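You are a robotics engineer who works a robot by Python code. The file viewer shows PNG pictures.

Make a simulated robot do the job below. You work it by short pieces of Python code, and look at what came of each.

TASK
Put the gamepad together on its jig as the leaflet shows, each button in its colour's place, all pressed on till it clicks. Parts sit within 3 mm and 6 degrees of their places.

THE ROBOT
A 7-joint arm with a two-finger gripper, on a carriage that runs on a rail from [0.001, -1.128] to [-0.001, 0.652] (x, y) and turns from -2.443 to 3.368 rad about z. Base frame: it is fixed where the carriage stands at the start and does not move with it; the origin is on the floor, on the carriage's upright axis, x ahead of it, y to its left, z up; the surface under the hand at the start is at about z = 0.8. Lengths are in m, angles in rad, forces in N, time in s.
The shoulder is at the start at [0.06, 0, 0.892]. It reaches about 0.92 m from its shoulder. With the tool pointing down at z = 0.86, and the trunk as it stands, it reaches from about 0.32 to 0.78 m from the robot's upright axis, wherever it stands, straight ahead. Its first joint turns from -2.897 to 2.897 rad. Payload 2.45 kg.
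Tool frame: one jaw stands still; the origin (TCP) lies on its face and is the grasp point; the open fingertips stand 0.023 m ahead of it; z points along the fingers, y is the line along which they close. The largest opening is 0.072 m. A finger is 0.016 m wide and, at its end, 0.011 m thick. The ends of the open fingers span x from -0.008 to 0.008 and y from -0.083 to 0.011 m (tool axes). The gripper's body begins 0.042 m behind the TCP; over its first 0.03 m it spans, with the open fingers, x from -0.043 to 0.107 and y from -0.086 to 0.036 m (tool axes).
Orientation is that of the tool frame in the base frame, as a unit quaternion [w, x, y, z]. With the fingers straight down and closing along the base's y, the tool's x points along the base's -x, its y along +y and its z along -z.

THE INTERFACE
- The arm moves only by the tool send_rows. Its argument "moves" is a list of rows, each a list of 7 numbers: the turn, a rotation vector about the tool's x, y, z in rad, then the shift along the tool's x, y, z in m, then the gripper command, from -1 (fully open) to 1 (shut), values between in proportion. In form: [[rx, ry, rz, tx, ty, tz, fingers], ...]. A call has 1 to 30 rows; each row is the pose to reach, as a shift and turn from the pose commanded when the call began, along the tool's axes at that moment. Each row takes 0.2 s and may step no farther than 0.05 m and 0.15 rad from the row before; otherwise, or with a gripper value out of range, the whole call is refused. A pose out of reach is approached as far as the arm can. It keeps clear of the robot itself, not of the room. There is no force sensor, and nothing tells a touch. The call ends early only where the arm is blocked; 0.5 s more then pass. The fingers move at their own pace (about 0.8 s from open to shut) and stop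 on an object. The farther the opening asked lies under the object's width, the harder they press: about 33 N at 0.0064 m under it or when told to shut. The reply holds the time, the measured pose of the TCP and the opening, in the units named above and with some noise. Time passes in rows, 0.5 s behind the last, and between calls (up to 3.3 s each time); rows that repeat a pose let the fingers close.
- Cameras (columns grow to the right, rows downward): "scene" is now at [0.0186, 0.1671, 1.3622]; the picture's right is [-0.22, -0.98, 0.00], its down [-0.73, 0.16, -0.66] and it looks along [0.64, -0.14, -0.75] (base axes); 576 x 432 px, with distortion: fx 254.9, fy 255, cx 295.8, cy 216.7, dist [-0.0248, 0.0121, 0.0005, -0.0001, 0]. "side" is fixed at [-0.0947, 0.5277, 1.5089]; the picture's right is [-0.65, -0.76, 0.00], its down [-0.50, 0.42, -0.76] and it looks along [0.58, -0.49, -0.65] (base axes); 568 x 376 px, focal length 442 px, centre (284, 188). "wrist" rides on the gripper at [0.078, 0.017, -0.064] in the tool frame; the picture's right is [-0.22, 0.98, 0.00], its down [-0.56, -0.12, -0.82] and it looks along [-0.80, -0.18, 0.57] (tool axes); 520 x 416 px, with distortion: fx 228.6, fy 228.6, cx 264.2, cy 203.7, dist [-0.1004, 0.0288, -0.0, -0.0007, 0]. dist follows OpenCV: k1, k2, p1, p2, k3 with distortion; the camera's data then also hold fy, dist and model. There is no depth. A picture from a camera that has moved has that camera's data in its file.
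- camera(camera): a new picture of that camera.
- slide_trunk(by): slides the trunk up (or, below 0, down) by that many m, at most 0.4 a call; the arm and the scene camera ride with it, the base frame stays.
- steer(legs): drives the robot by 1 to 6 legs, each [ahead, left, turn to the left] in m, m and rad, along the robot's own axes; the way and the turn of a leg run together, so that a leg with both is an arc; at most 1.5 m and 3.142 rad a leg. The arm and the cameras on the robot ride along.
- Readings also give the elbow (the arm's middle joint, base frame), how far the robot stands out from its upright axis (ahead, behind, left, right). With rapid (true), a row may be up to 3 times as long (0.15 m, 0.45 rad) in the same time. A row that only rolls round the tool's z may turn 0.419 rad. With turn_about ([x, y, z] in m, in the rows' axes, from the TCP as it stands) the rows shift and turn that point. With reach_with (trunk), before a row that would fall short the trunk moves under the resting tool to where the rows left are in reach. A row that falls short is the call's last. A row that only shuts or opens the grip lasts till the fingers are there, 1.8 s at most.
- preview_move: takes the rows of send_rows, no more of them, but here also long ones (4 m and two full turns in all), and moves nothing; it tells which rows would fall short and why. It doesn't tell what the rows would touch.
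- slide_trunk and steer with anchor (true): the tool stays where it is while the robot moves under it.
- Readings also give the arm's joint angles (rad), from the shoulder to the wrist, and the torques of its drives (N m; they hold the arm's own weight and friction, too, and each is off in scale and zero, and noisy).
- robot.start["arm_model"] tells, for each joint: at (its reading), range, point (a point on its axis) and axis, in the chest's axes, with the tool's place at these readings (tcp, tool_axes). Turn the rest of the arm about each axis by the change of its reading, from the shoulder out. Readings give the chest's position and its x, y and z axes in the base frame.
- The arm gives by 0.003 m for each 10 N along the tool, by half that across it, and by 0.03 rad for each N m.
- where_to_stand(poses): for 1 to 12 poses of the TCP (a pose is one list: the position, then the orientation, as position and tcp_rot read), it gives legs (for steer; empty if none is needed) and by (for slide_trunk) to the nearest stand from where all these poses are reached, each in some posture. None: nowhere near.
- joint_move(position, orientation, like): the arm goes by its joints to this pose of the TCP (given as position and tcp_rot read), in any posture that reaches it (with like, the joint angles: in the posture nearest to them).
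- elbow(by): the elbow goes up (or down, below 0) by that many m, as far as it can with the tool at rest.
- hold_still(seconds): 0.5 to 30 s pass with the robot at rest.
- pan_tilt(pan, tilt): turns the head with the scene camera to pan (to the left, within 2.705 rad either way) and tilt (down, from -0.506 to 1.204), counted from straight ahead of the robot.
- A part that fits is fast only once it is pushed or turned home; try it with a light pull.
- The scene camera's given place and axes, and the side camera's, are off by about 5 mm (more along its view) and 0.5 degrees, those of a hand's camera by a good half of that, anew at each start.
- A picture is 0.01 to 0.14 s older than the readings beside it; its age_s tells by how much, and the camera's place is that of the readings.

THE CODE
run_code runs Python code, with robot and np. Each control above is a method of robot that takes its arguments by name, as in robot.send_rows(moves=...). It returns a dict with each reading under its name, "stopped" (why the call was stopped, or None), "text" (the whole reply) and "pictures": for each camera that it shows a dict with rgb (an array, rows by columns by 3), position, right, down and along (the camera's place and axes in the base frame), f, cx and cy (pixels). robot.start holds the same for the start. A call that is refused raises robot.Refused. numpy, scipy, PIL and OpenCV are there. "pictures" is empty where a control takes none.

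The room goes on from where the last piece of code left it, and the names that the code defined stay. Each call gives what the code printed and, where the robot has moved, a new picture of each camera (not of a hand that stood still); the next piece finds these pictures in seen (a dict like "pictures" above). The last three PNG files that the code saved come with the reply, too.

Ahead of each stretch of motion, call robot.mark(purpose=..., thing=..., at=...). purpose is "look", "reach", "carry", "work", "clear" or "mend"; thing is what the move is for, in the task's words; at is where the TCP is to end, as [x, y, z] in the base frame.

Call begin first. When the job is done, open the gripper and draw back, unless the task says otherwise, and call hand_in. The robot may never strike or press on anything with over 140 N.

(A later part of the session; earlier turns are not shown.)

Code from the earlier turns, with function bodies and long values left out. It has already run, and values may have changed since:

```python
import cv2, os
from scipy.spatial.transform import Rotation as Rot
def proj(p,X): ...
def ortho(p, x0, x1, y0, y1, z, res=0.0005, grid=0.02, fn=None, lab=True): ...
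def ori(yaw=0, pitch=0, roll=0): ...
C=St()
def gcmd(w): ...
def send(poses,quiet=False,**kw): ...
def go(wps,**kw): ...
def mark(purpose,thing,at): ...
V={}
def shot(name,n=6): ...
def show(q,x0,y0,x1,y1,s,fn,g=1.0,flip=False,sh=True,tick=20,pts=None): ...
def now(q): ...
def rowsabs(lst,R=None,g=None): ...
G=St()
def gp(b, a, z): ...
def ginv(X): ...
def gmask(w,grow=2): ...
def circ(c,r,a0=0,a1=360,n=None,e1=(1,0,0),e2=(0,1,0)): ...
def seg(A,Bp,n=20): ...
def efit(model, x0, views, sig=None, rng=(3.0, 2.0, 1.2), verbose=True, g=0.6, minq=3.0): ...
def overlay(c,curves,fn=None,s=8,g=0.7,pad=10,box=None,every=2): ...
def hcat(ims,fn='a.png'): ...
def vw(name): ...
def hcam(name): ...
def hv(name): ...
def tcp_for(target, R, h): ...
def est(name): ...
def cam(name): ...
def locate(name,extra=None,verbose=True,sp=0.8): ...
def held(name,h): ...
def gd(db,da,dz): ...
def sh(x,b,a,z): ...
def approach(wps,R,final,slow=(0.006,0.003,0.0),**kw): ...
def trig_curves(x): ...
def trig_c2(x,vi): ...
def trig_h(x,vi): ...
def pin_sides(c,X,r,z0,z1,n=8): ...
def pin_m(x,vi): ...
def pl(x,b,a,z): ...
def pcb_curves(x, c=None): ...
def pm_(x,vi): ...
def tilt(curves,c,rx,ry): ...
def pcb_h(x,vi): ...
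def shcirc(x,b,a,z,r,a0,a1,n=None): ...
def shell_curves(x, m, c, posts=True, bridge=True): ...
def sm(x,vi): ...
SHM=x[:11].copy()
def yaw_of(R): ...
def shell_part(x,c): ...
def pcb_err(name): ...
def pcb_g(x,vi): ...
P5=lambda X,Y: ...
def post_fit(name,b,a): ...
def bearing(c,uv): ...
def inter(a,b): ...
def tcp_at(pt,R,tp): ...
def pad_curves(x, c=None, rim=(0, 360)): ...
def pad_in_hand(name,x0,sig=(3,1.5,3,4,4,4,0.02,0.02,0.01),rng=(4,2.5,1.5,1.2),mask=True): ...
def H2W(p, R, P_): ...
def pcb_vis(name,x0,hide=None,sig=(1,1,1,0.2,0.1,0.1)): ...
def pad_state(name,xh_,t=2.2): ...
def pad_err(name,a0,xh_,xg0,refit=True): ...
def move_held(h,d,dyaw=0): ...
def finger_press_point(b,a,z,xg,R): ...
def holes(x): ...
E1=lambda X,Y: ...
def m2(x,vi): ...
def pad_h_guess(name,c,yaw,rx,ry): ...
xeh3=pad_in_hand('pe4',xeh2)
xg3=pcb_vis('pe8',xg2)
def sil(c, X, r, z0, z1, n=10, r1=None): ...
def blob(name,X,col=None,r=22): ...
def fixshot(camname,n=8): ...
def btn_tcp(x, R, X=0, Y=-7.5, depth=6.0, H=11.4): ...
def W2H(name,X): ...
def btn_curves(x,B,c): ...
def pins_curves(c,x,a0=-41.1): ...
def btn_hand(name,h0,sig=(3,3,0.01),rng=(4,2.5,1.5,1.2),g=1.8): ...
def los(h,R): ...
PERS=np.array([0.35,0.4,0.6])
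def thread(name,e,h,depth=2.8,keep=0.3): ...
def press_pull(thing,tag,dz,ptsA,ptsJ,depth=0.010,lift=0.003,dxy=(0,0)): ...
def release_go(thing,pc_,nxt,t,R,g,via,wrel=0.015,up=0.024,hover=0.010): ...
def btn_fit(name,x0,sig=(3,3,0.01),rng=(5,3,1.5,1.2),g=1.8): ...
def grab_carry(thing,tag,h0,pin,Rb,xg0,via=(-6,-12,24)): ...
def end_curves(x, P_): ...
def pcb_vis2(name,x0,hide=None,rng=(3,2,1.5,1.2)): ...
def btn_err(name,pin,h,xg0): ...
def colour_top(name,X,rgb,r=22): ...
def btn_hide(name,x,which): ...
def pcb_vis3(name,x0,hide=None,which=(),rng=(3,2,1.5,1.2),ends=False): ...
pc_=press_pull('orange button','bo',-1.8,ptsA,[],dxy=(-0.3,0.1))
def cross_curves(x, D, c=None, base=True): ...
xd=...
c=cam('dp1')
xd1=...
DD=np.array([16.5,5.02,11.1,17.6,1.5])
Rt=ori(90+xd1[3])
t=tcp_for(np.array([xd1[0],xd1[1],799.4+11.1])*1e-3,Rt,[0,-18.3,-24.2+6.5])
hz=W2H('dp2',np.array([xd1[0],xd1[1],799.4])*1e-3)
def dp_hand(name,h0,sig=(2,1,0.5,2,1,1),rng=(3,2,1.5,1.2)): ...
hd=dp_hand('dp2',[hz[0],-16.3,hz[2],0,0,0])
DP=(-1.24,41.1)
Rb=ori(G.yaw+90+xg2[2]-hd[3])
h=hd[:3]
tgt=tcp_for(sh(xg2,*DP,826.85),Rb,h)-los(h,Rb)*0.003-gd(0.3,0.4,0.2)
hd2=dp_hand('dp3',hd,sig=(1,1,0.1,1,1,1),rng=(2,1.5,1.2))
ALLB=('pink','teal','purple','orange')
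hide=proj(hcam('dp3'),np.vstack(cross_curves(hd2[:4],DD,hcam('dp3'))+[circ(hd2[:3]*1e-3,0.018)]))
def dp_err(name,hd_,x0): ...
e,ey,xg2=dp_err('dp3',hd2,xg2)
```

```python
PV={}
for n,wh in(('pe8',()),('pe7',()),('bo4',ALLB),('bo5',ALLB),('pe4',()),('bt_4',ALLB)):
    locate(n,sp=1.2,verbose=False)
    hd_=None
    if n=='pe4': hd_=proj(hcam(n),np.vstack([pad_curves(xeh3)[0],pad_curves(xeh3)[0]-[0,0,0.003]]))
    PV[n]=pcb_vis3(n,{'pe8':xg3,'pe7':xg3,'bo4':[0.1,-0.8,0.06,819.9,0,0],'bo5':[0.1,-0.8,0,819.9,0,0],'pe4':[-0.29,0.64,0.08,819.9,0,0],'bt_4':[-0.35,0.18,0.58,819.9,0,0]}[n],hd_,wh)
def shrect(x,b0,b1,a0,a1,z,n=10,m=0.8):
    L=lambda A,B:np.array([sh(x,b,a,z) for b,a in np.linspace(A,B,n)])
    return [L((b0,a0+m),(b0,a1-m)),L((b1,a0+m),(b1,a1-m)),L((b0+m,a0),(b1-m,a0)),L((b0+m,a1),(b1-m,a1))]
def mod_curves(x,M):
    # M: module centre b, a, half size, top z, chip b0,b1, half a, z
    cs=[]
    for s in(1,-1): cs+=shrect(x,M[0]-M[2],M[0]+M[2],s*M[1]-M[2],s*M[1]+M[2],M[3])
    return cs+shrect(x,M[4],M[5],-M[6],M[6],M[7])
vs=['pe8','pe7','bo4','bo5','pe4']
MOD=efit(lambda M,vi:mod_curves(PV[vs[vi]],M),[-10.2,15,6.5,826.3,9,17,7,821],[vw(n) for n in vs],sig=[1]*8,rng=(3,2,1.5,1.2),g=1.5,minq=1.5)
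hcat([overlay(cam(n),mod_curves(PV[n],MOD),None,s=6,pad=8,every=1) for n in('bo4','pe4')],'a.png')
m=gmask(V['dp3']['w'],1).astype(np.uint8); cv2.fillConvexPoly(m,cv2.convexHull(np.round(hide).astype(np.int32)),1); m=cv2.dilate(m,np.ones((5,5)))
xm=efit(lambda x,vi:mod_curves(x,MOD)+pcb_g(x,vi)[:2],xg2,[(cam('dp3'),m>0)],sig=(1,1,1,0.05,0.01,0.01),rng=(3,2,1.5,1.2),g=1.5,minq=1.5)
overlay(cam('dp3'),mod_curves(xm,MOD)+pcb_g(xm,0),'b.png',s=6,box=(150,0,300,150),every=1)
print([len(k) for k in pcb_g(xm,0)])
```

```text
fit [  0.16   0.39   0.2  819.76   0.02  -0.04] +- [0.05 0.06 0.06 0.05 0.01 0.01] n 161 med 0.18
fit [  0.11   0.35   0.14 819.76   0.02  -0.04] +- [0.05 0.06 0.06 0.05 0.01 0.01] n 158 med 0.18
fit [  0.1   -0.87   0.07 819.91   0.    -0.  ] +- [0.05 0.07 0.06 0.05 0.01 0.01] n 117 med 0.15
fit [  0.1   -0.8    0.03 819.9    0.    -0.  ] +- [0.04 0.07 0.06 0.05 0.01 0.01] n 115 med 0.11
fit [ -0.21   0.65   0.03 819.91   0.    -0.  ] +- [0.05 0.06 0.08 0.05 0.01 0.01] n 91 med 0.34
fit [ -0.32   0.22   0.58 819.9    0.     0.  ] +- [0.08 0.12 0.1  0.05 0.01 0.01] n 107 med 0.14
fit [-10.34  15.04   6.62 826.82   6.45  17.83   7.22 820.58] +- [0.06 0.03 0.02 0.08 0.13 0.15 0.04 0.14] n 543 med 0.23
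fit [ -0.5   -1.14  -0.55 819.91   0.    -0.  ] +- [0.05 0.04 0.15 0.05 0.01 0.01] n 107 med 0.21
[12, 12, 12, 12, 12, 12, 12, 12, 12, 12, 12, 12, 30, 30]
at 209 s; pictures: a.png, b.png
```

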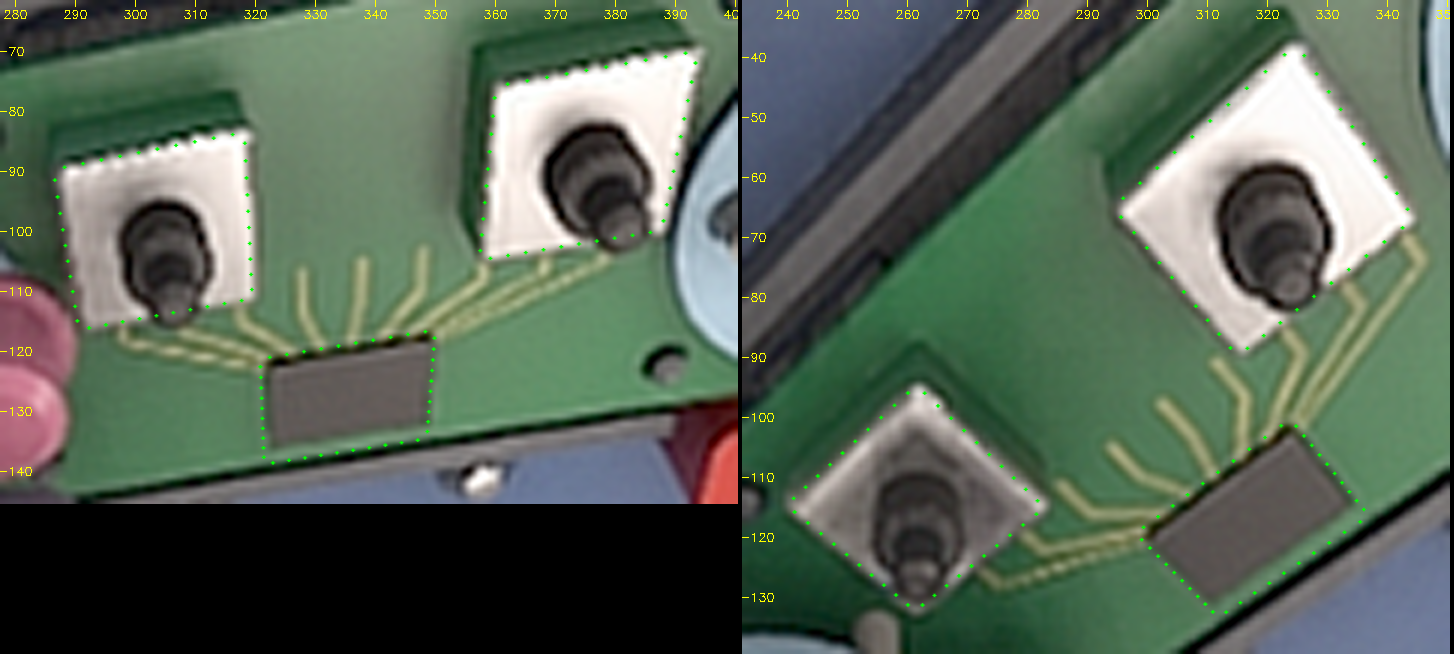

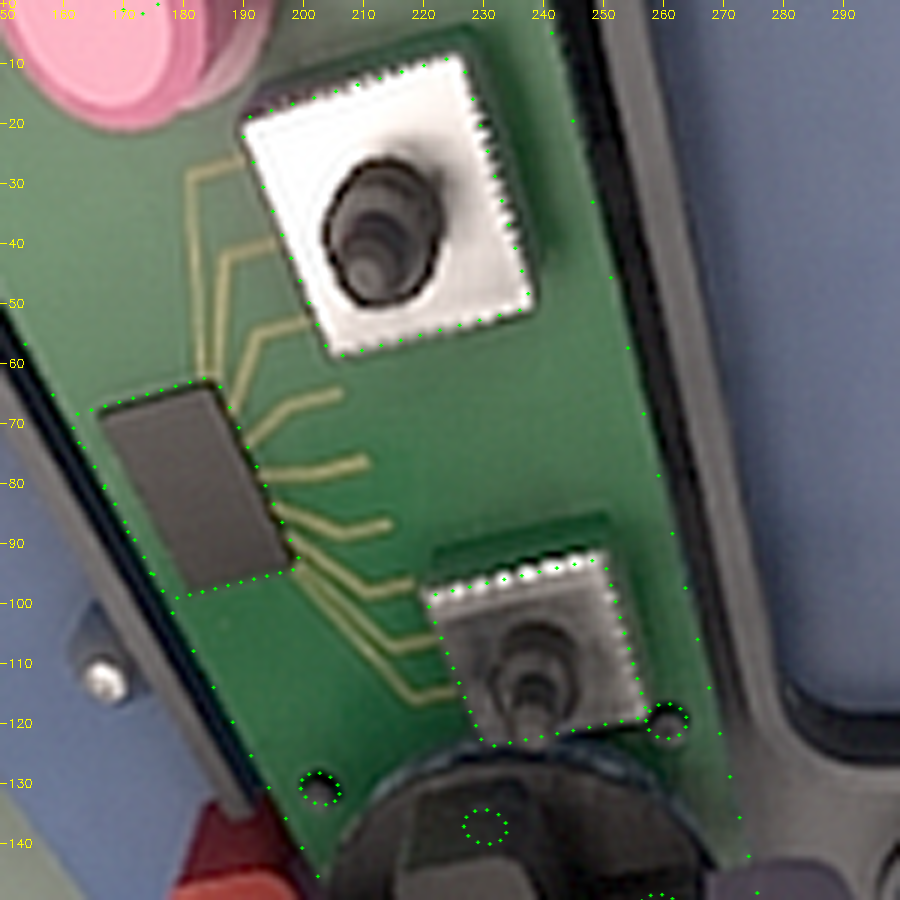

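```python
MOD=efit(lambda M,vi:mod_curves(PV[vs[vi]],M),[-10.34,15.04,6.6,826.8,6.8,14.8,7,821.3],[vw(n) for n in vs],sig=[1]*8,rng=(1.5,1.2),g=1.5,minq=1.5)
def pcb_vis4(name,x0,hide=None,which=ALLB,rng=(3,2,1.5,1.2),pins=False):
    m=gmask(V[name]['w'],1).astype(np.uint8)|btn_hide(name,x0,which)
    if hide is not None: cv2.fillConvexPoly(m,cv2.convexHull(np.round(hide).astype(np.int32)),1)
    m=cv2.dilate(m,np.ones((3,3)))
    return efit(lambda x,vi:mod_curves(x,MOD)+pcb_g(x,vi)[-2:],x0,[(cam(name),m>0)],sig=(1,1,1,0.05,0.01,0.01),rng=rng,g=1.5,minq=1.5)
def dp_err(name,hd_,x0):
    x=pcb_vis4(name,x0,hide)
    e=ginv(held(name,hd_[:3]))-ginv(sh(x,*DP,826.85)); lg=ginv(gp(0,0,0)+los(hd_[:3],C.R)*1e-3)
    ey=yaw_of(est(name)[1])+hd_[3]-90-G.yaw-x[2]; print('err',np.round(e,2),'at tips',np.round(e+lg*e[2],2),'yaw',round(ey,2)); return e,ey,x
e,ey,xg2=dp_err('dp3',hd2,xm)
assert np.abs(e-[-1.2,-2.8,2.6]).max()<0.6
ce=ginv(est('dp3')[0])-ginv(C.p); ep=e-(ce-PERS)*0.4
lg=ginv(gp(0,0,0)+los(hd2[:3],C.R)*1e-3)
W=[-1.0*lg,0.25*lg,np.array([0.15*lg[0],0.15*lg[1],-1.4]),np.array([0,0,-2.8])]
send([(*move_held(hd2[:3],w-ep,-ey*0.8),C.g) for w in W])
shot('dp4'); locate('dp4',sp=1.2)
hd3=dp_hand('dp4',hd2,sig=(1,1,0.1,1,1,1),rng=(2,1.5,1.2))
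e,ey,xg2=dp_err('dp4',hd3,xg2)
hcat([show(V[k],175,85,305,200,5,None,0.6) for k in('dp3','dp4')],'a.png')
```

```text
fit [-10.34  15.04   6.62 826.83   6.4   16.14   7.23 820.64] +- [0.06 0.03 0.02 0.08 0.12 0.14 0.04 0.13] n 562 med 0.22
fit [ -0.6   -1.15  -0.62 819.91   0.    -0.  ] +- [0.04 0.04 0.11 0.05 0.01 0.01] n 143 med 0.15
err [-1.31 -2.87  2.58] at tips [-0.4  -0.64  0.  ] yaw 0.51
t 210.5 cmd [0.436  0.3502 0.8527] dp mm [ 0.7  0.7 -1.1] dr mrad [ 0.4 -2.8  7.2] w 0.0319 q [-0.46  0.78  0.42  1.81 -0.69  0.76 -0.86] tau [0.21, -18.32, 2.61, -5.59, -0.1, -0.13, -0.01] chest z 1.0067
fit [ 0.52  0.37  0.22  0.35 -0.45 -0.09] +- [0.2  0.34 0.12 1.71 1.74 1.46] n 65 med 0.06
dp4 tcp in G [-17.92  41.3  852.67] err to cmd [-0.01  0.36 -0.02] rot [-0.1 -3.3  5.6]
fit [ -0.76 -16.4  -28.79   0.15   0.21   0.05] +- [0.13 0.12 0.1  0.34 0.52 0.37] n 93 med 0.09
fit [ -0.57  -1.25  -0.64 819.91   0.    -0.  ] +- [0.04 0.04 0.11 0.05 0.01 0.01] n 139 med 0.17
err [-0.09  0.59 -2.92] at tips [-1.13 -1.93  0.  ] yaw 0.58
at 211 s; pictures: scene, wrist, side, a.png
```

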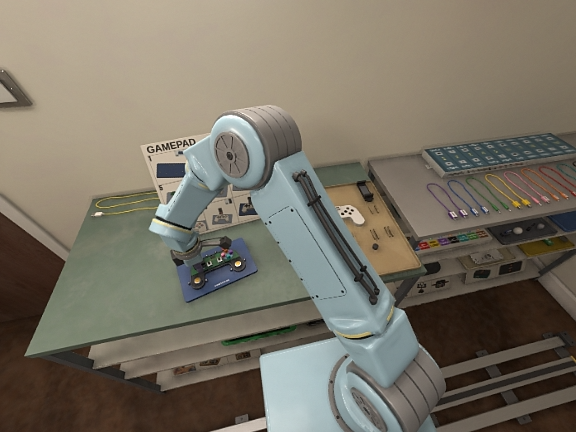

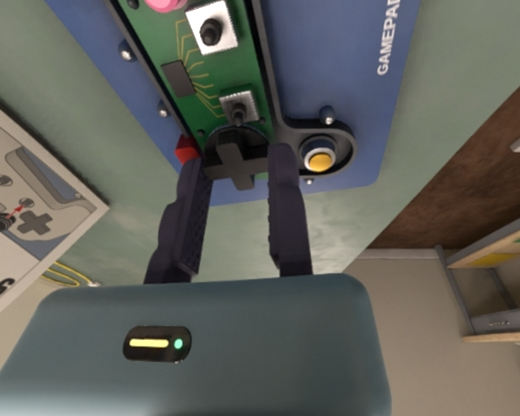

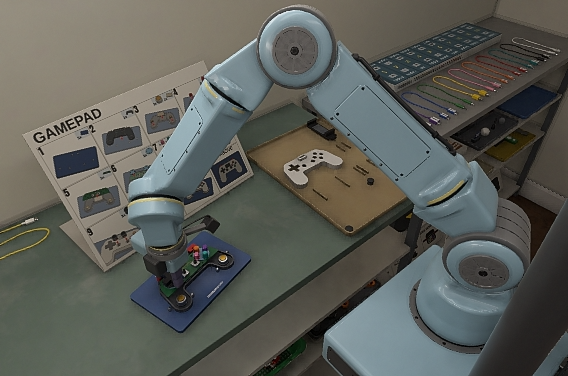

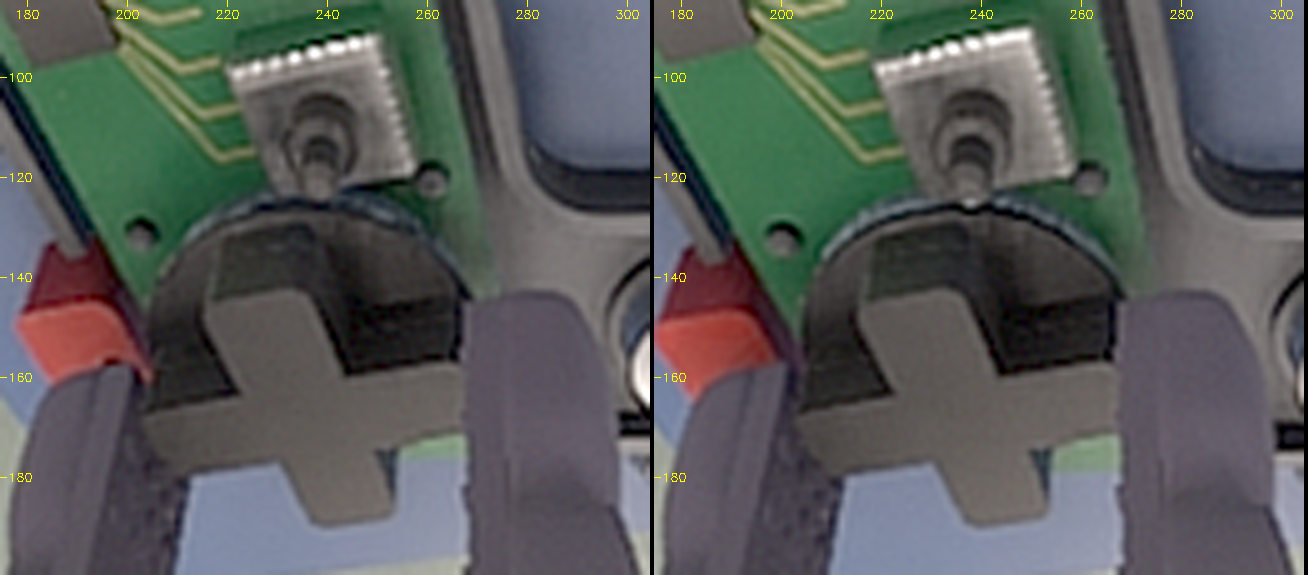

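```python
ptsA=[sh(xg2,-17,8.5,826.8),sh(xg2,-3.8,8.5,826.8),sh(xg2,-17,26,820),sh(xg2,14,26,820),sh(xg2,21,32,823),sh(xg2,6.5,7,821)]
pc_=press_pull('D-pad','dp',-1.8,ptsA,[],depth=0.011,dxy=(0.1,-0.2))
hd4=dp_hand('dpP',hd3,sig=(1,1,1,1,1,1),rng=(2,1.5,1.2)); e,ey,_=dp_err('dpP',hd4,xg2)
hcat([show(V[k],175,85,305,200,5,None,0.6) for k in('dpP','dpL')],'a.png')
```

```text
t 211.6 cmd [0.4361 0.35   0.8399] dp mm [ 1.  -0.   9.7] dr mrad [  3.4 -15.2  -4. ] w 0.0319 q [-0.47  0.78  0.41  1.82 -0.7   0.74 -0.84] tau [-0.09, -10.7, -0.14, -2.38, -0.1, -0.39, -0.03] chest z 1.0061
fit [-0.24  0.44 -0.28  0.94 -0.25 -0.19] +- [0.2  0.35 0.11 1.73 1.75 1.46] n 67 med 0.08
dpP tcp in G [-17.69  41.68 849.01] err to cmd [0.12 0.94 9.12] rot [  3.3 -14.4  -4.6]
t 212.5 cmd [0.4361 0.35   0.8539] dp mm [0.9 1.4 1.5] dr mrad [ 0.4 -2.8 -2.8] w 0.0319 q [-0.46  0.78  0.42  1.81 -0.69  0.76 -0.86] tau [0.76, -18.87, 2.71, -6.18, -0.08, 0.02, -0.12] chest z 1.0064
fit [ 0.43  0.69 -0.26  0.64 -0.06 -0.65] +- [0.2  0.34 0.12 1.73 1.73 1.46] n 67 med 0.09
dpL tcp in G [-17.45  41.63 854.23] err to cmd [0.36 0.89 0.34] rot [ 0.8 -3.1 -3. ]
hand rose [0.25 0.01 5.22]
part point [250.  95.] moved [ 0.2  -0.03] if left behind [ 0.63 -6.75]
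part point [218. 102.] moved [0.22 0.05] if left behind [ 1.69 -6.69]
part point [261. 122.] moved [0.22 0.07] if left behind [-0.02 -6.52]
part point [199. 134.] moved [0.07 0.01] if left behind [ 1.57 -6.18]
part point [190. 150.] moved [-0.05  0.05] if left behind [ 1.71 -6.3 ]
part point [195.  97.] moved [0.08 0.04] if left behind [ 2.13 -6.06]
fit [ -0.52 -16.59 -27.12   0.69   0.78  -0.24] +- [0.42 0.2  0.39 0.36 0.55 0.43] n 83 med 0.13
fit [ -0.35  -0.97  -0.61 819.92   0.    -0.  ] +- [0.04 0.04 0.12 0.05 0.01 0.01] n 128 med 0.14
err [ 0.43  0.77 -4.72] at tips [-1.29 -3.39  0.  ] yaw 0.51
at 213 s; pictures: scene, wrist, side, a.png
```

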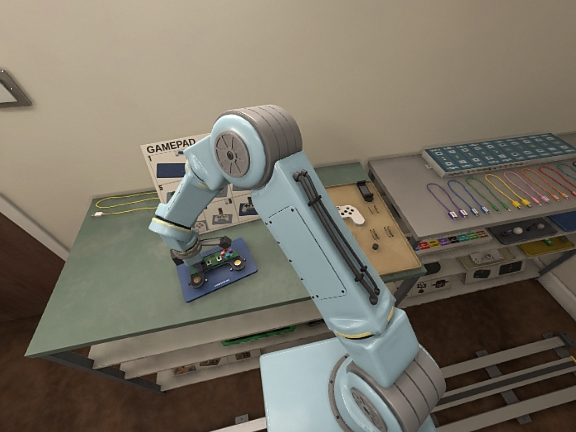

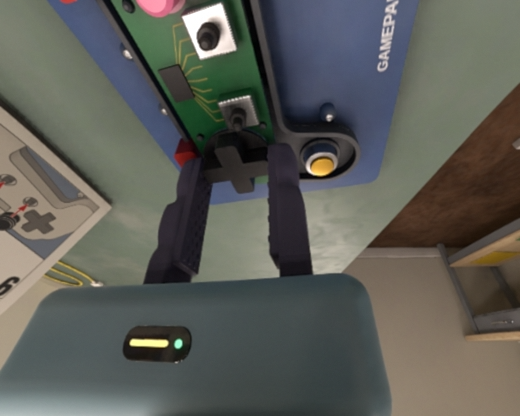

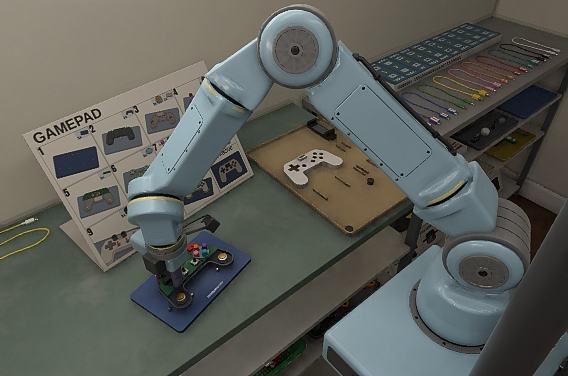

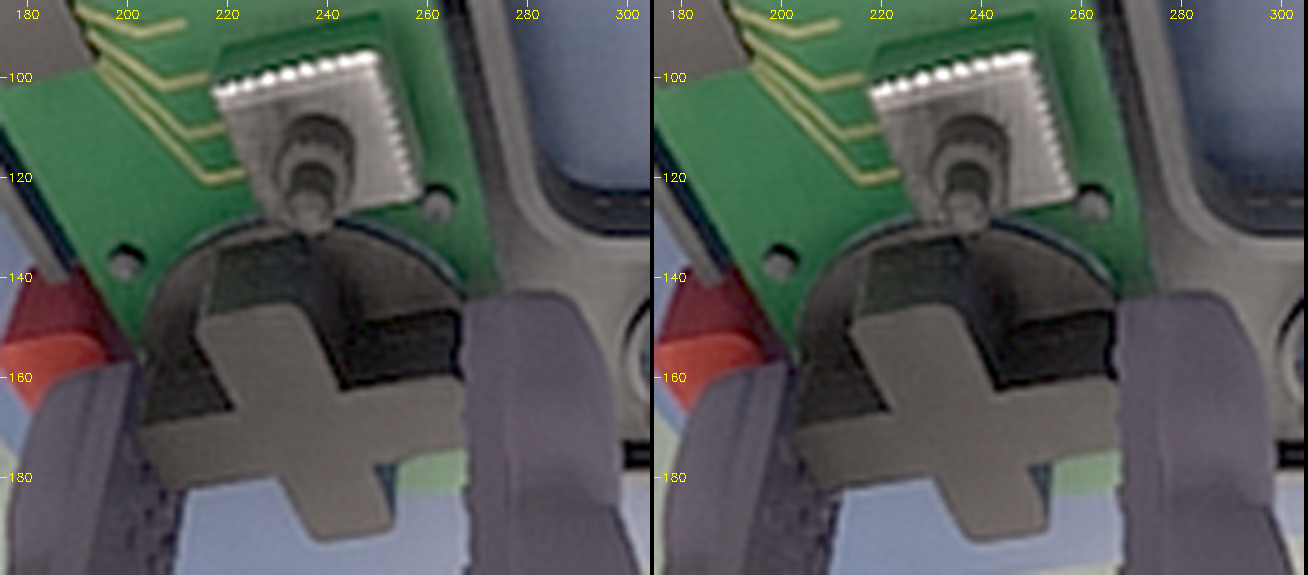

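```python
ims=[ortho(cam(n),0.49,0.61,-0.19,-0.01,0.8164,res=0.00025,grid=0.01) for n in('bt_1','bu1')]
hcat(ims,'a.png')
ims=[ortho(cam(n),0.49,0.61,-0.19,-0.01,0.8164,res=0.00025,grid=0.01) for n in('bs1','bs3')]
hcat(ims,'b.png')
hcat([show(V['bt_2'],355,120,520,260,4,None,1.0,flip=True),show(V['bu2'],0,150,190,285,4,None,1.0,flip=True)],'c.png')
print(SHM)
```

```text
[816.0307 -45.7498  59.9285  18.9782   2.5845 -25.948   25.8815 817.2313   2.3179  77.1787  71.5417]
at 213 s; pictures: a.png, b.png, c.png
```

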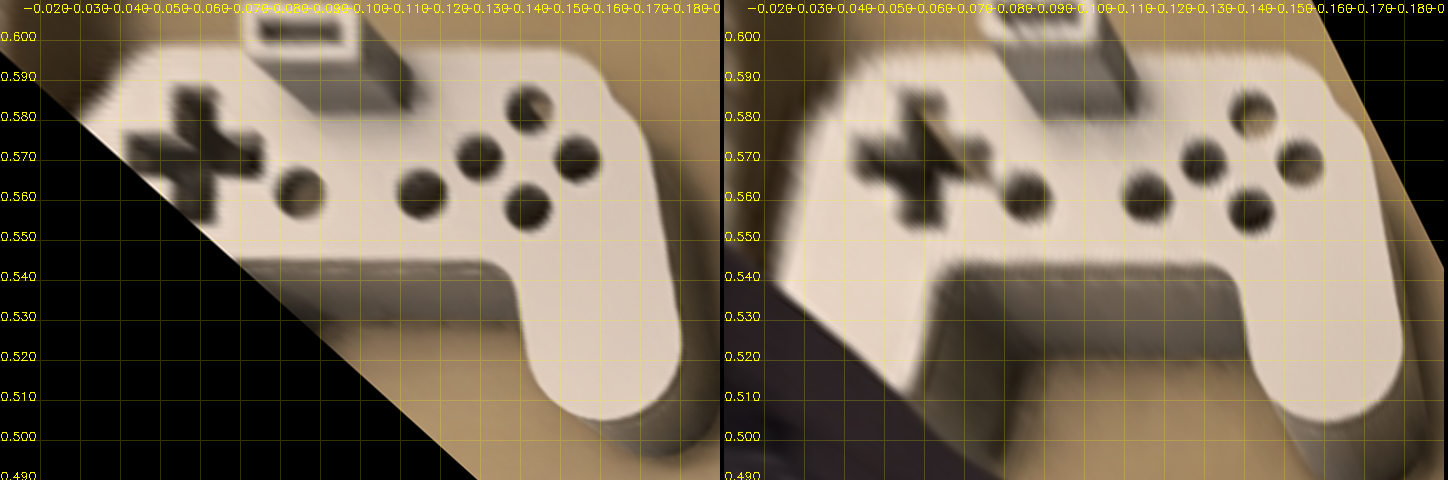

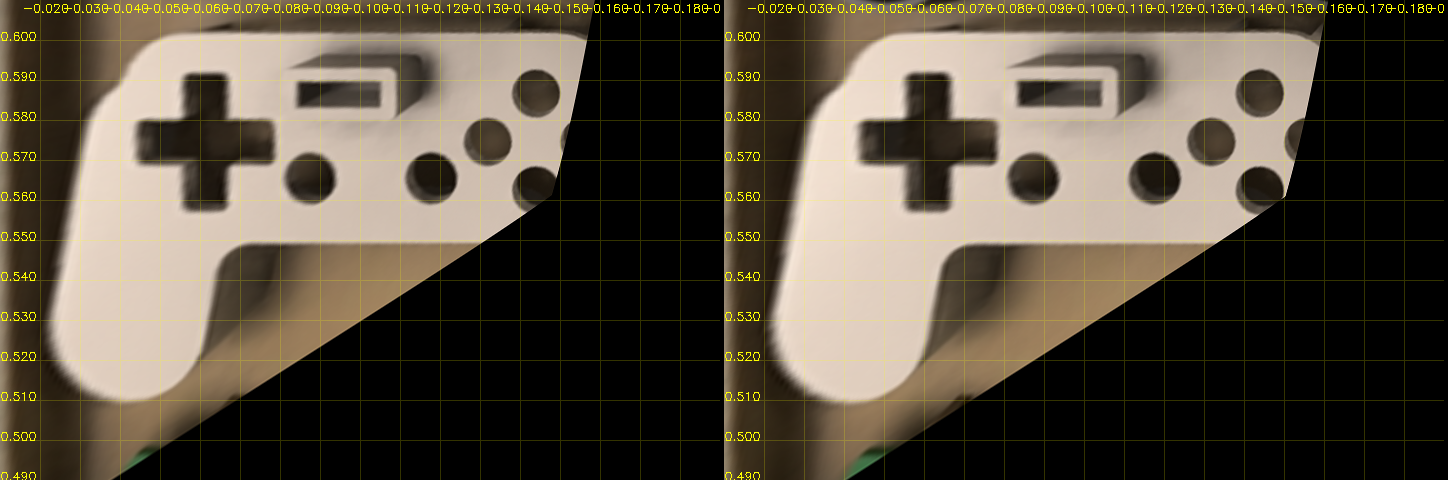

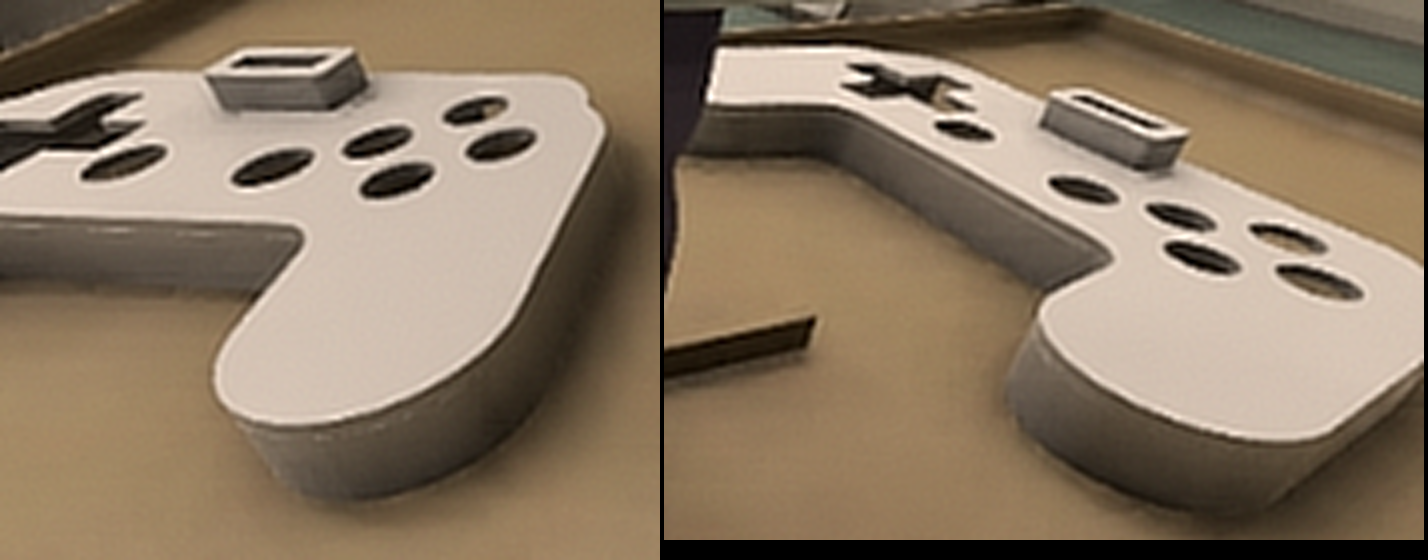

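```python
def top_local(T,side=None):
    # T: rbtn, cross L, cross w, rstick, rear b, front b, handle b, handle a, handle r, slot b, slot half b, slot half a, block half b, block half a, block height
    rb,L,w,rs,br,bf,hb_,ha,hr,sb,shb,sha,kb,ka,kh=T[:15]; cs=[]
    C2=lambda b,a,r,a0=0,a1=360,n=20,z=0:circ([b,a,z],r,a0,a1-(360/n if a1-a0==360 else 0),n)
    for db,da in((12,0),(-12,0),(0,12),(0,-12)): cs.append(C2(-1.24+db,-41.1+da,rb))
    for s in(1,-1): cs.append(C2(-10.34,s*15.04,rs))
    for k in range(4):
        Rk=Rot.from_euler('z',90*k,degrees=True).as_matrix(); P_=lambda u,v:np.array([-1.24,41.1,0])+Rk@np.array([u,v,0])
        cs+=[seg(P_(L,-w+2),P_(L,w-2),5),seg(P_(w+1.5,w),P_(L-2,w),5),seg(P_(w+1.5,-w),P_(L-2,-w),5)]
    cs+=[seg([br,-46,0],[br,-20,0],12),seg([br,20,0],[br,46,0],12),seg([bf,-27,0],[bf,27,0],24)]
    for s in(1,-1): cs.append(C2(hb_,s*ha,hr,115,245,20))
    def box(hb,ha_,z,m=1.2): return [seg([sb+hb,-ha_+m,z],[sb+hb,ha_-m,z],9),seg([sb-hb,-ha_+m,z],[sb-hb,ha_-m,z],9),seg([sb-hb+m,ha_,z],[sb+hb-m,ha_,z],4),seg([sb-hb+m,-ha_,z],[sb+hb-m,-ha_,z],4)]
    return cs+box(shb,sha,kh)+box(kb,ka,kh)
def posed(cs,x):
    # x: origin (mm), yaw, tilt x, tilt y
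    R=Rot.from_euler('z',x[3],degrees=True).as_matrix()
    if len(x)>4: R=Rot.from_euler('xy',x[4:6],degrees=True).as_matrix()@R
    return [(np.array(x[:3])+k@R.T)*1e-3 for k in cs]
T0=np.array([5.8,17.3,5.7,6.3,26.2,-26.2,-45.8,59.9,19.5,15.5,3.1,10.2,6.0,13.0,8.5])
init={'bs1':[575.8,-102.6,816.4,0],'bs3':[575.8,-102.6,816.4,0],'bt_1':[571.8,-100.6,816.4,0],'bt_2':[571.8,-100.6,816.4,0],'bu1':[570.8,-100.7,816.4,0],'bu2':[570.8,-100.7,816.4,0]}
vs=list(init); TP={}
for n in vs:
    TP[n]=efit(lambda x,vi:posed(top_local(T0)[:-8],x),init[n],[vw(n)],sig=[2,2,0.7,2],rng=(3,2,1.5,1.2),g=1.8)
x0=np.r_[T0,np.concatenate([TP[n] for n in vs])]
xx=efit(lambda x,vi:posed(top_local(x[:15]),x[15+4*vi:19+4*vi]),x0,[vw(n) for n in vs],sig=[1]*15+[2,2,0.7,2]*len(vs),rng=(3,2,1.5,1.2),g=1.8)
TS=xx[:15]; TP={n:xx[15+4*i:19+4*i] for i,n in enumerate(vs)}
overlay(cam('bs1'),posed(top_local(TS),TP['bs1']),'a.png',s=4,pad=5,every=1)
overlay(cam('bt_1'),posed(top_local(TS),TP['bt_1']),'b.png',s=7,pad=5,every=1)
```

```text
fit [ 575.86 -102.79  816.69   -0.08] +- [0.08 0.08 0.1  0.06] n 201 med 0.18
fit [ 576.05 -102.9   816.98   -0.06] +- [0.07 0.08 0.09 0.05] n 204 med 0.17
fit [ 570.19 -102.43  817.56   -0.54] +- [0.19 0.19 0.13 0.1 ] n 233 med 0.10
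fit [ 569.66 -102.9   817.49   -0.59] +- [0.2  0.2  0.13 0.11] n 219 med 0.11
fit [ 570.54 -100.97  816.53   -0.42] +- [0.36 0.18 0.17 0.13] n 245 med 0.09
fit [ 570.3  -102.06  816.9    -0.34] +- [0.35 0.17 0.15 0.13] n 246 med 0.08
fit [   5.95   17.33    5.77    6.41   25.8   -26.37  -46.39   60.18   19.03   14.79    3.01    9.55    5.9    12.96    7.94  576.18 -103.01  816.88
    0.06  576.36 -103.1   817.17    0.08  570.28 -102.38  817.56   -0.59  569.7  -102.91  817.53   -0.63  570.67 -100.89  816.51   -0.5   570.42
 -101.98  816.9    -0.47] +- [0.02 0.07 0.05 0.03 0.05 0.05 0.23 0.1  0.19 0.05 0.05 0.09 0.06 0.12 0.05 0.06 0.06 0.08 0.04 0.06 0.06 0.08 0.04 0.21 0.22 0.14 0.09 0.22 0.22
 0.13 0.1  0.37 0.19 0.17 0.12 0.36 0.18 0.15 0.13] n 1673 med 0.09
at 213 s; pictures: a.png, b.png
```

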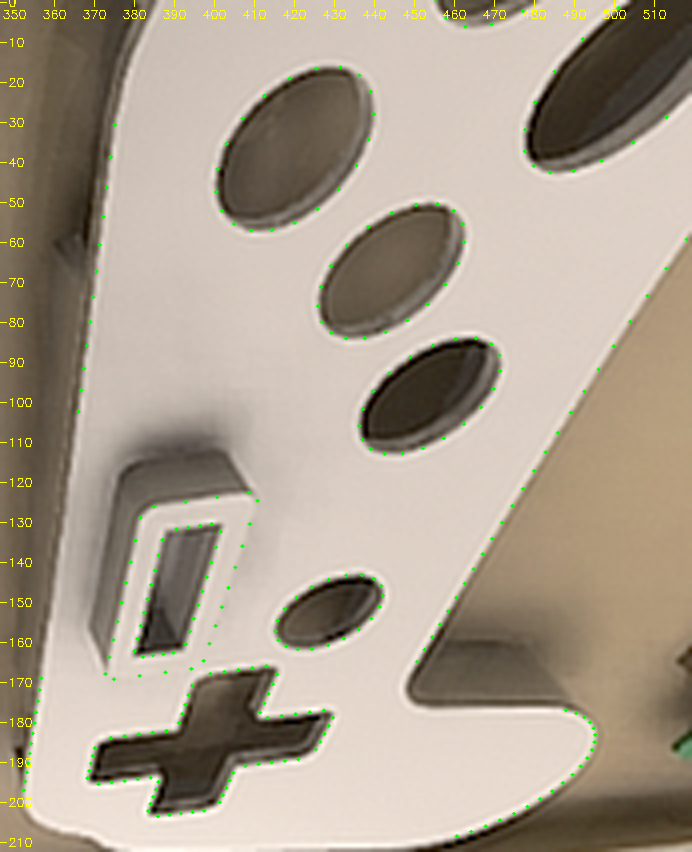

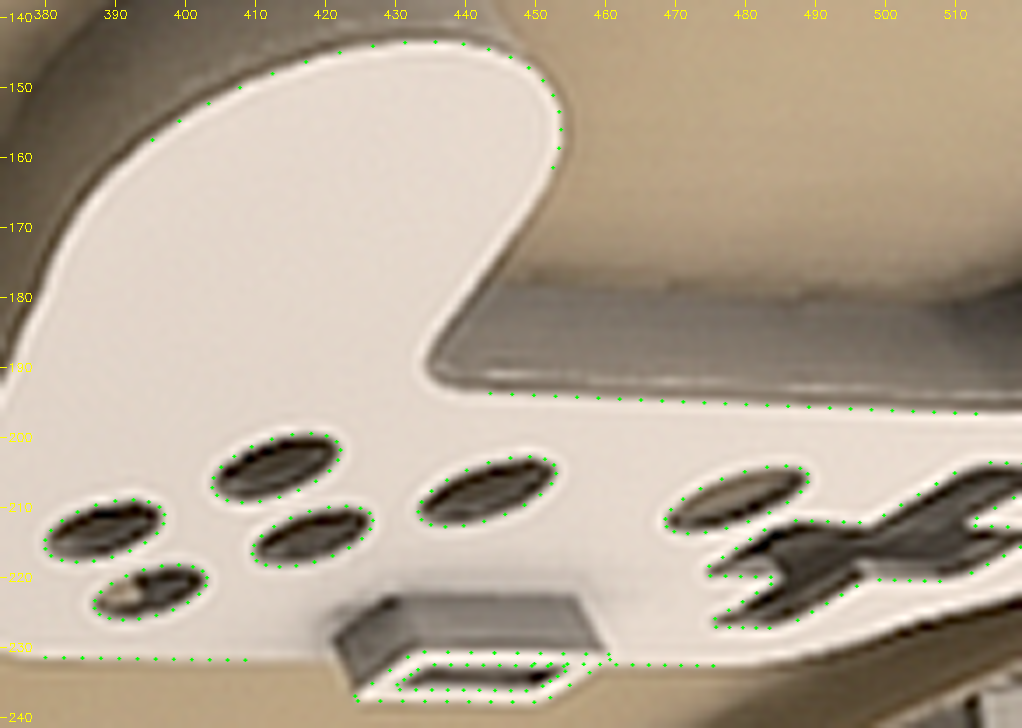

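```python
p=C.p+gd(-0.1,0.2,-5.0)
mark('clear','D-pad',p+[0,0,0.025])
send(rowsabs([p+[0,0,0.0025],p+[0,0,0.0005],p,[*p,gcmd(0.040)]]))
shot('dp5'); locate('dp5',sp=1.2)
hide=None
xg2=efit(lambda x,vi:mod_curves(x,MOD)+pcb_g(x,vi)[-2:],xg2,[vw('dp5')],sig=(1,1,1,2,1,1),rng=(3,2,1.5,1.2),g=1.5,minq=1.5)
xg2=pcb_vis4('dp5',[*xg2[:3],819.9,0,0])
c=cam('dp5'); o=sh(xg2,*DP,822.5)*1e3
xdd=efit(lambda x,vi:cross_curves(x[:4],DD,c),[*o,G.yaw+xg2[2]],[vw('dp5')],sig=[0.3,0.3,2,2],rng=(2,1.5,1.2),g=1.5,minq=1.0); print(ginv(xdd[:3]*1e-3),ginv(o*1e-3))
```

```text
t 214.0 cmd [0.436  0.3502 0.8489] dp mm [ 0.2  0.5 -0.1] dr mrad [ 2.  -4.  -2.8] w 0.0402 q [-0.46  0.78  0.42  1.81 -0.69  0.75 -0.86] tau [0.88, -18.51, 2.38, -6.21, -0.09, -0.07, -0.12] chest z 1.0065
fit [ 0.22  0.51  0.08  0.49 -0.44 -0.23] +- [0.2  0.35 0.12 1.74 1.74 1.49] n 64 med 0.08
dp5 tcp in G [-17.35  41.63 849.45] err to cmd [0.56 0.69 0.56] rot [ 1.3 -2.6 -2.6]
fit [ -0.1   -0.87  -0.77 819.68   0.23  -0.68] +- [0.04 0.04 0.12 0.28 0.44 0.75] n 140 med 0.14
fit [ -0.1   -0.87  -0.78 819.9    0.    -0.  ] +- [0.04 0.04 0.11 0.05 0.01 0.01] n 140 med 0.16
fit [452.75 354.19 822.94  15.26] +- [0.07 0.22 0.22 0.31] n 97 med 0.10
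[ -0.6663  40.2985 822.9361] [ -0.7828  40.2393 822.5   ]
at 214 s; pictures: scene, wrist, side
```

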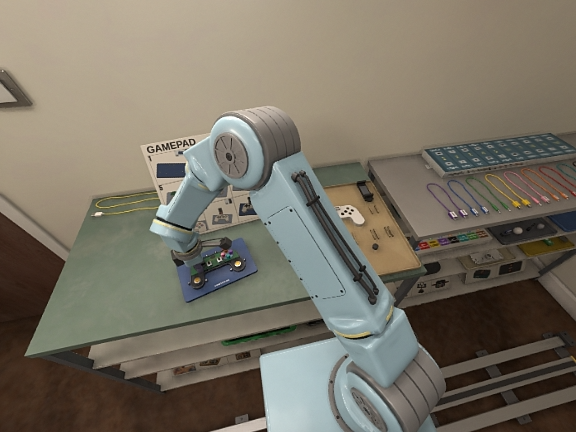

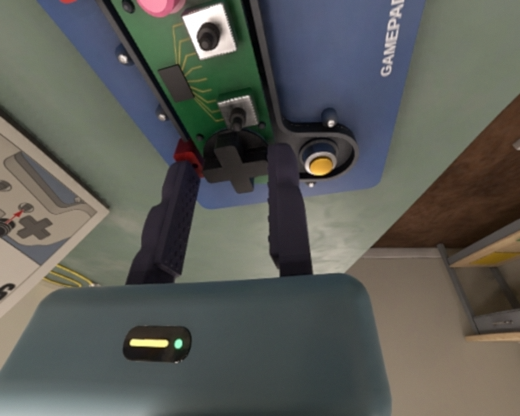

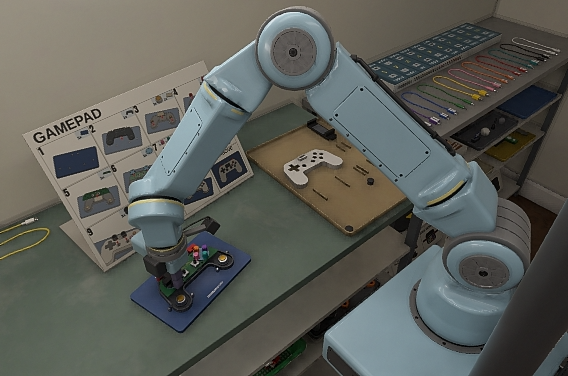

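```python
xt0=np.array([570.2,-102.0,817.1,-0.55])
Rt=ori(90+xt0[3]); t=tcp_for(xt0[:3]*1e-3,Rt,[0,-29.5,-24.2+9.5])
mark('reach','top shell',t); Yv=C.R[:,1]
go([(C.p+Yv*0.0012+[0,0,0.026],None,None),(t+[-0.012,0.05,0.048],Rt,gcmd(0.062)),(t+[0,0,0.015],Rt,None)],blend=0.012)
shot('ts1'); now(V['ts1'])
xt1=efit(lambda x,vi:posed(top_local(TS),x),xt0,[vw('ts1')],sig=[2,2,1,2],rng=(4,3,2,1.5,1.2),g=1.8); print(W2H('ts1',xt1[:3]*1e-3))
overlay(cam('ts1'),posed(top_local(TS),xt1),'a.png',s=4,pad=5,every=1)
```

```text
t 217.0 cmd [ 0.5407 -0.1017  0.8468] dp mm [-0.  -0.7 -1.9] dr mrad [5.7 2.8 3.9] w 0.0619 q [ 0.48  0.75  0.38  1.9  -0.65  0.68 -1.54] tau [1.5, -18.47, 1.7, -5.07, -0.12, -0.22, -0.16] chest z 1.0065
picture reading dp [-1.8 -1.  -3.1] dr [3.5 2.7 4.7]
fit [ 568.88 -103.54  816.36   -0.65] +- [0.04 0.05 0.07 0.04] n 292 med 0.07
[ -0.8691 -29.4512 -27.6307]
at 217 s; pictures: scene, wrist, side, a.png
```

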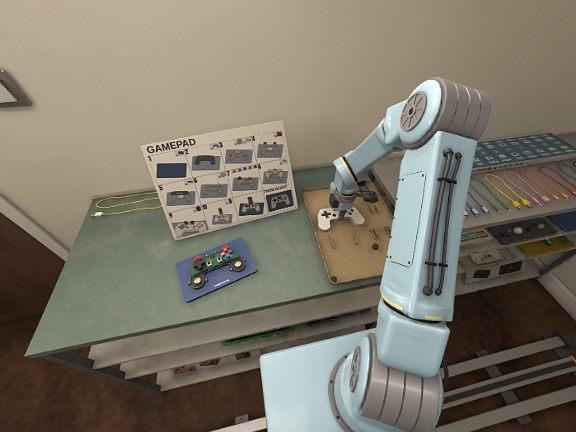

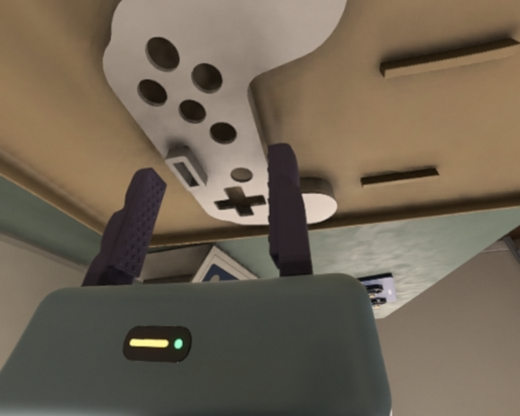

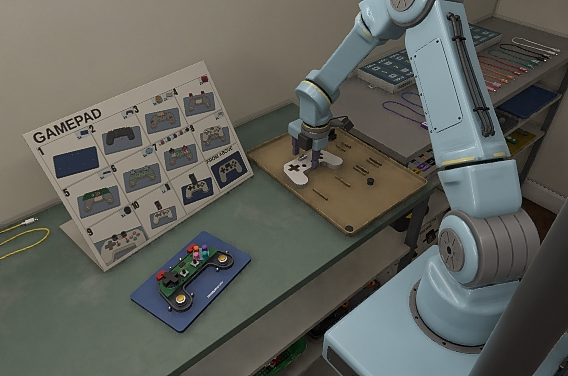

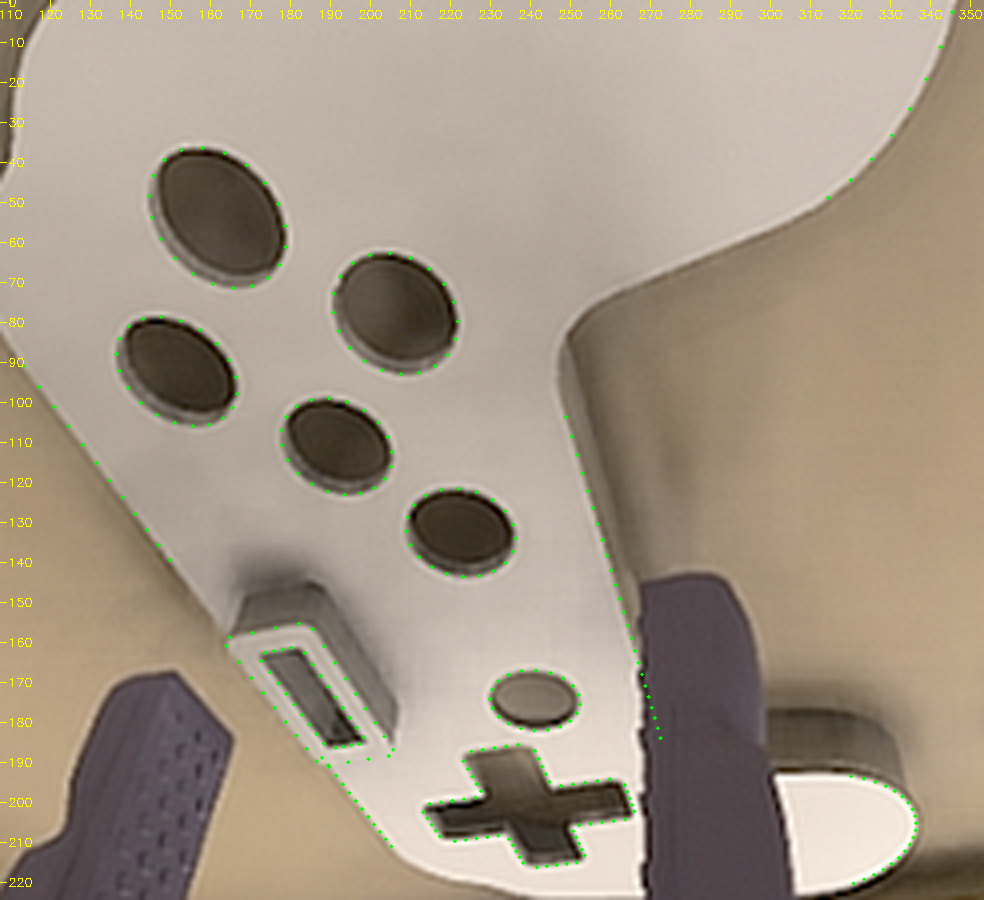

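```python
Rt=ori(90+xt1[3]); t=tcp_for(np.array([569.1,-103.3,816.7])*1e-3,Rt,[0,-28.2,-24.2+9.5])
send(rowsabs([t+[0,0,0.008],t+[0,0,0.002],t,[*t,gcmd(0.055)],[*t,gcmd(0.044)],[*t,gcmd(0.044)]],R=Rt))
shot('ts2'); now(V['ts2'])
def top_hand(name,h0,sig=(2,2,2,2,2,2),rng=(4,3,2,1.5,1.2)):
    return efit(lambda x,vi:posed(top_local(TS),x),h0,[hv(name)],sig=sig,rng=rng,g=1.8)
hs=top_hand('ts2',[0,-26.4,-14.7,-90,0,0])
overlay(hcam('ts2'),posed(top_local(TS),hs),'a.png',s=4,pad=5,every=1)
```

```text
t 219.4 cmd [ 0.5409 -0.103   0.8314] dp mm [-0.1 -1.3  0.4] dr mrad [ 2.8  2.8 -2.9] w 0.0508 q [ 0.48  0.78  0.36  1.89 -0.65  0.65 -1.51] tau [1.11, -18.13, 2.27, -5.24, 0.0, -0.13, -0.14] chest z 1.0065
picture reading dp [-0.8  1.5  1.1] dr [ 1.9  3.  -1. ]
fit [  1.04 -26.02 -14.43 -90.05  -0.07   0.17] +- [0.06 0.05 0.07 0.04 0.1  0.06] n 263 med 0.08
at 219 s; pictures: scene, wrist, side, a.png
```

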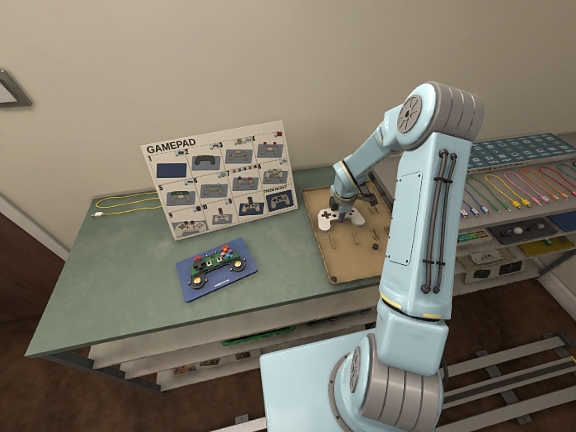

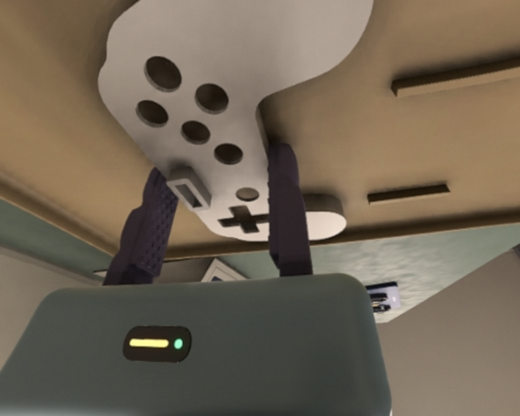

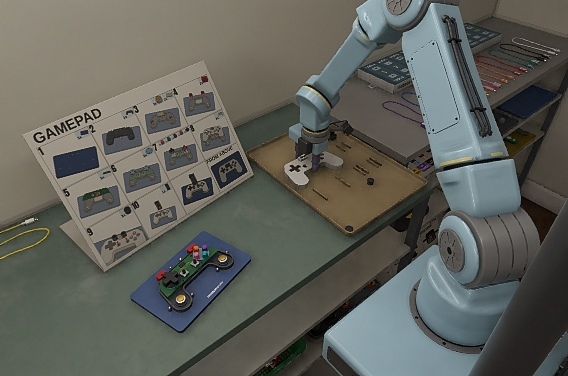

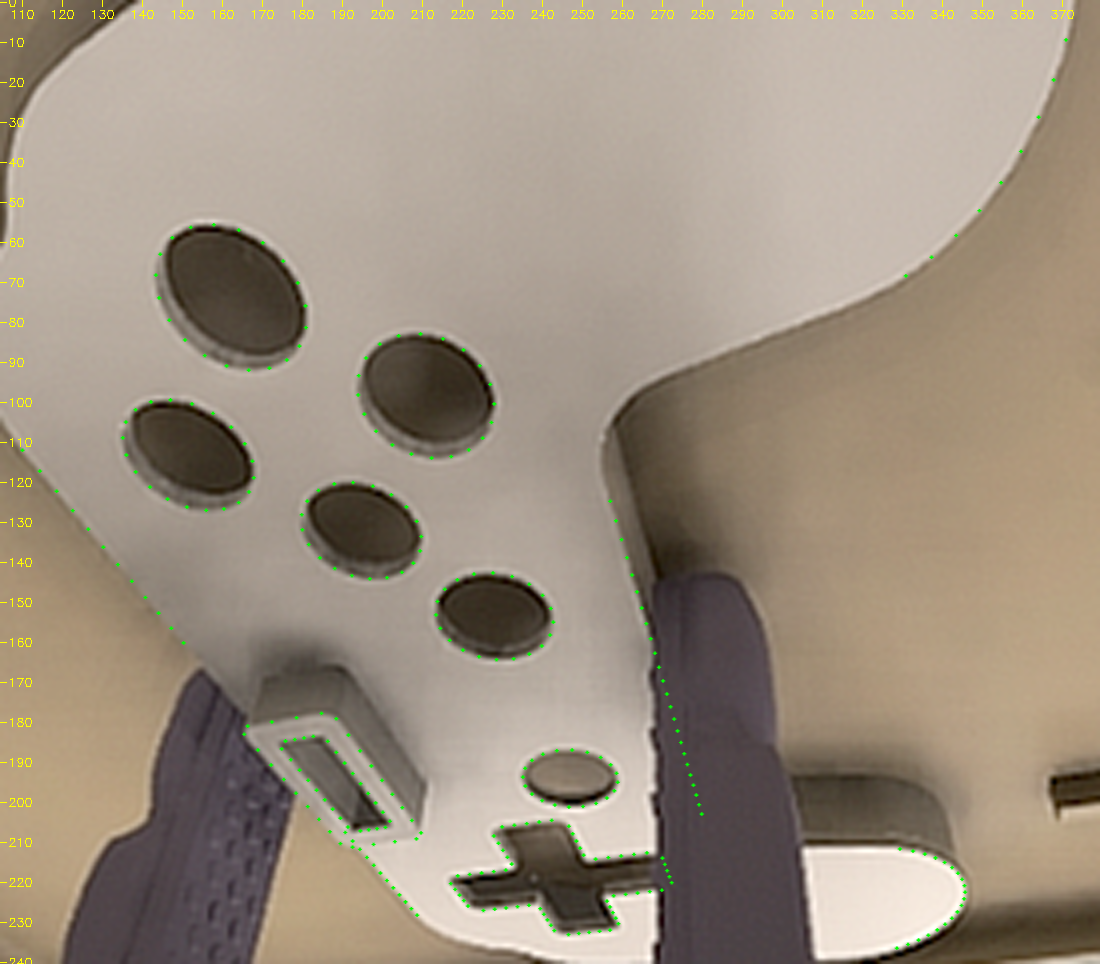

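```python
xa=xg2.copy(); Rb=ori(G.yaw+xa[2]-hs[3]); h=hs[:3]
tgt=tcp_for(sh(xa,0,0,841.0),Rb,h)-gd(0.3,0.4,0.2)
mark('carry','top shell',tcp_for(sh(xa,0,0,830),Rb,h))
send(approach([(C.p+[-0.002,0.004,0.05],None,None),(tgt+gd(0,-4,28),Rb,None)],Rb,tgt,slow=(0.005,0.0),blend=0.02))
shot('ts3')
hs2=top_hand('ts3',hs,rng=(2,1.5,1.2))
def top_hull(name,hs_,grow=0):
    # the held shell's footprint in the picture, from its white pixels
    im=V[name]['rgb'].astype(float); m=(im.min(-1)>0.72*im.max(-1))&(im.mean(-1)>120); return m
show(V['ts3'],60,0,440,270,3,'a.png',0.9)
```

```text
t 222.6 cmd [0.4393 0.3065 0.8552] dp mm [-1.1  1.7 -0.4] dr mrad [ 0.4 -2.8 -4.8] w 0.0508 q [-0.38  0.73  0.42  1.91 -0.68  0.7  -0.88] tau [0.29, -17.73, 2.08, -5.5, -0.1, -0.18, 0.0] chest z 1.0065
fit [  1.02 -26.   -14.41 -90.07  -0.09   0.19] +- [0.06 0.05 0.06 0.04 0.1  0.06] n 263 med 0.07
at 223 s; pictures: scene, wrist, side, a.png
```

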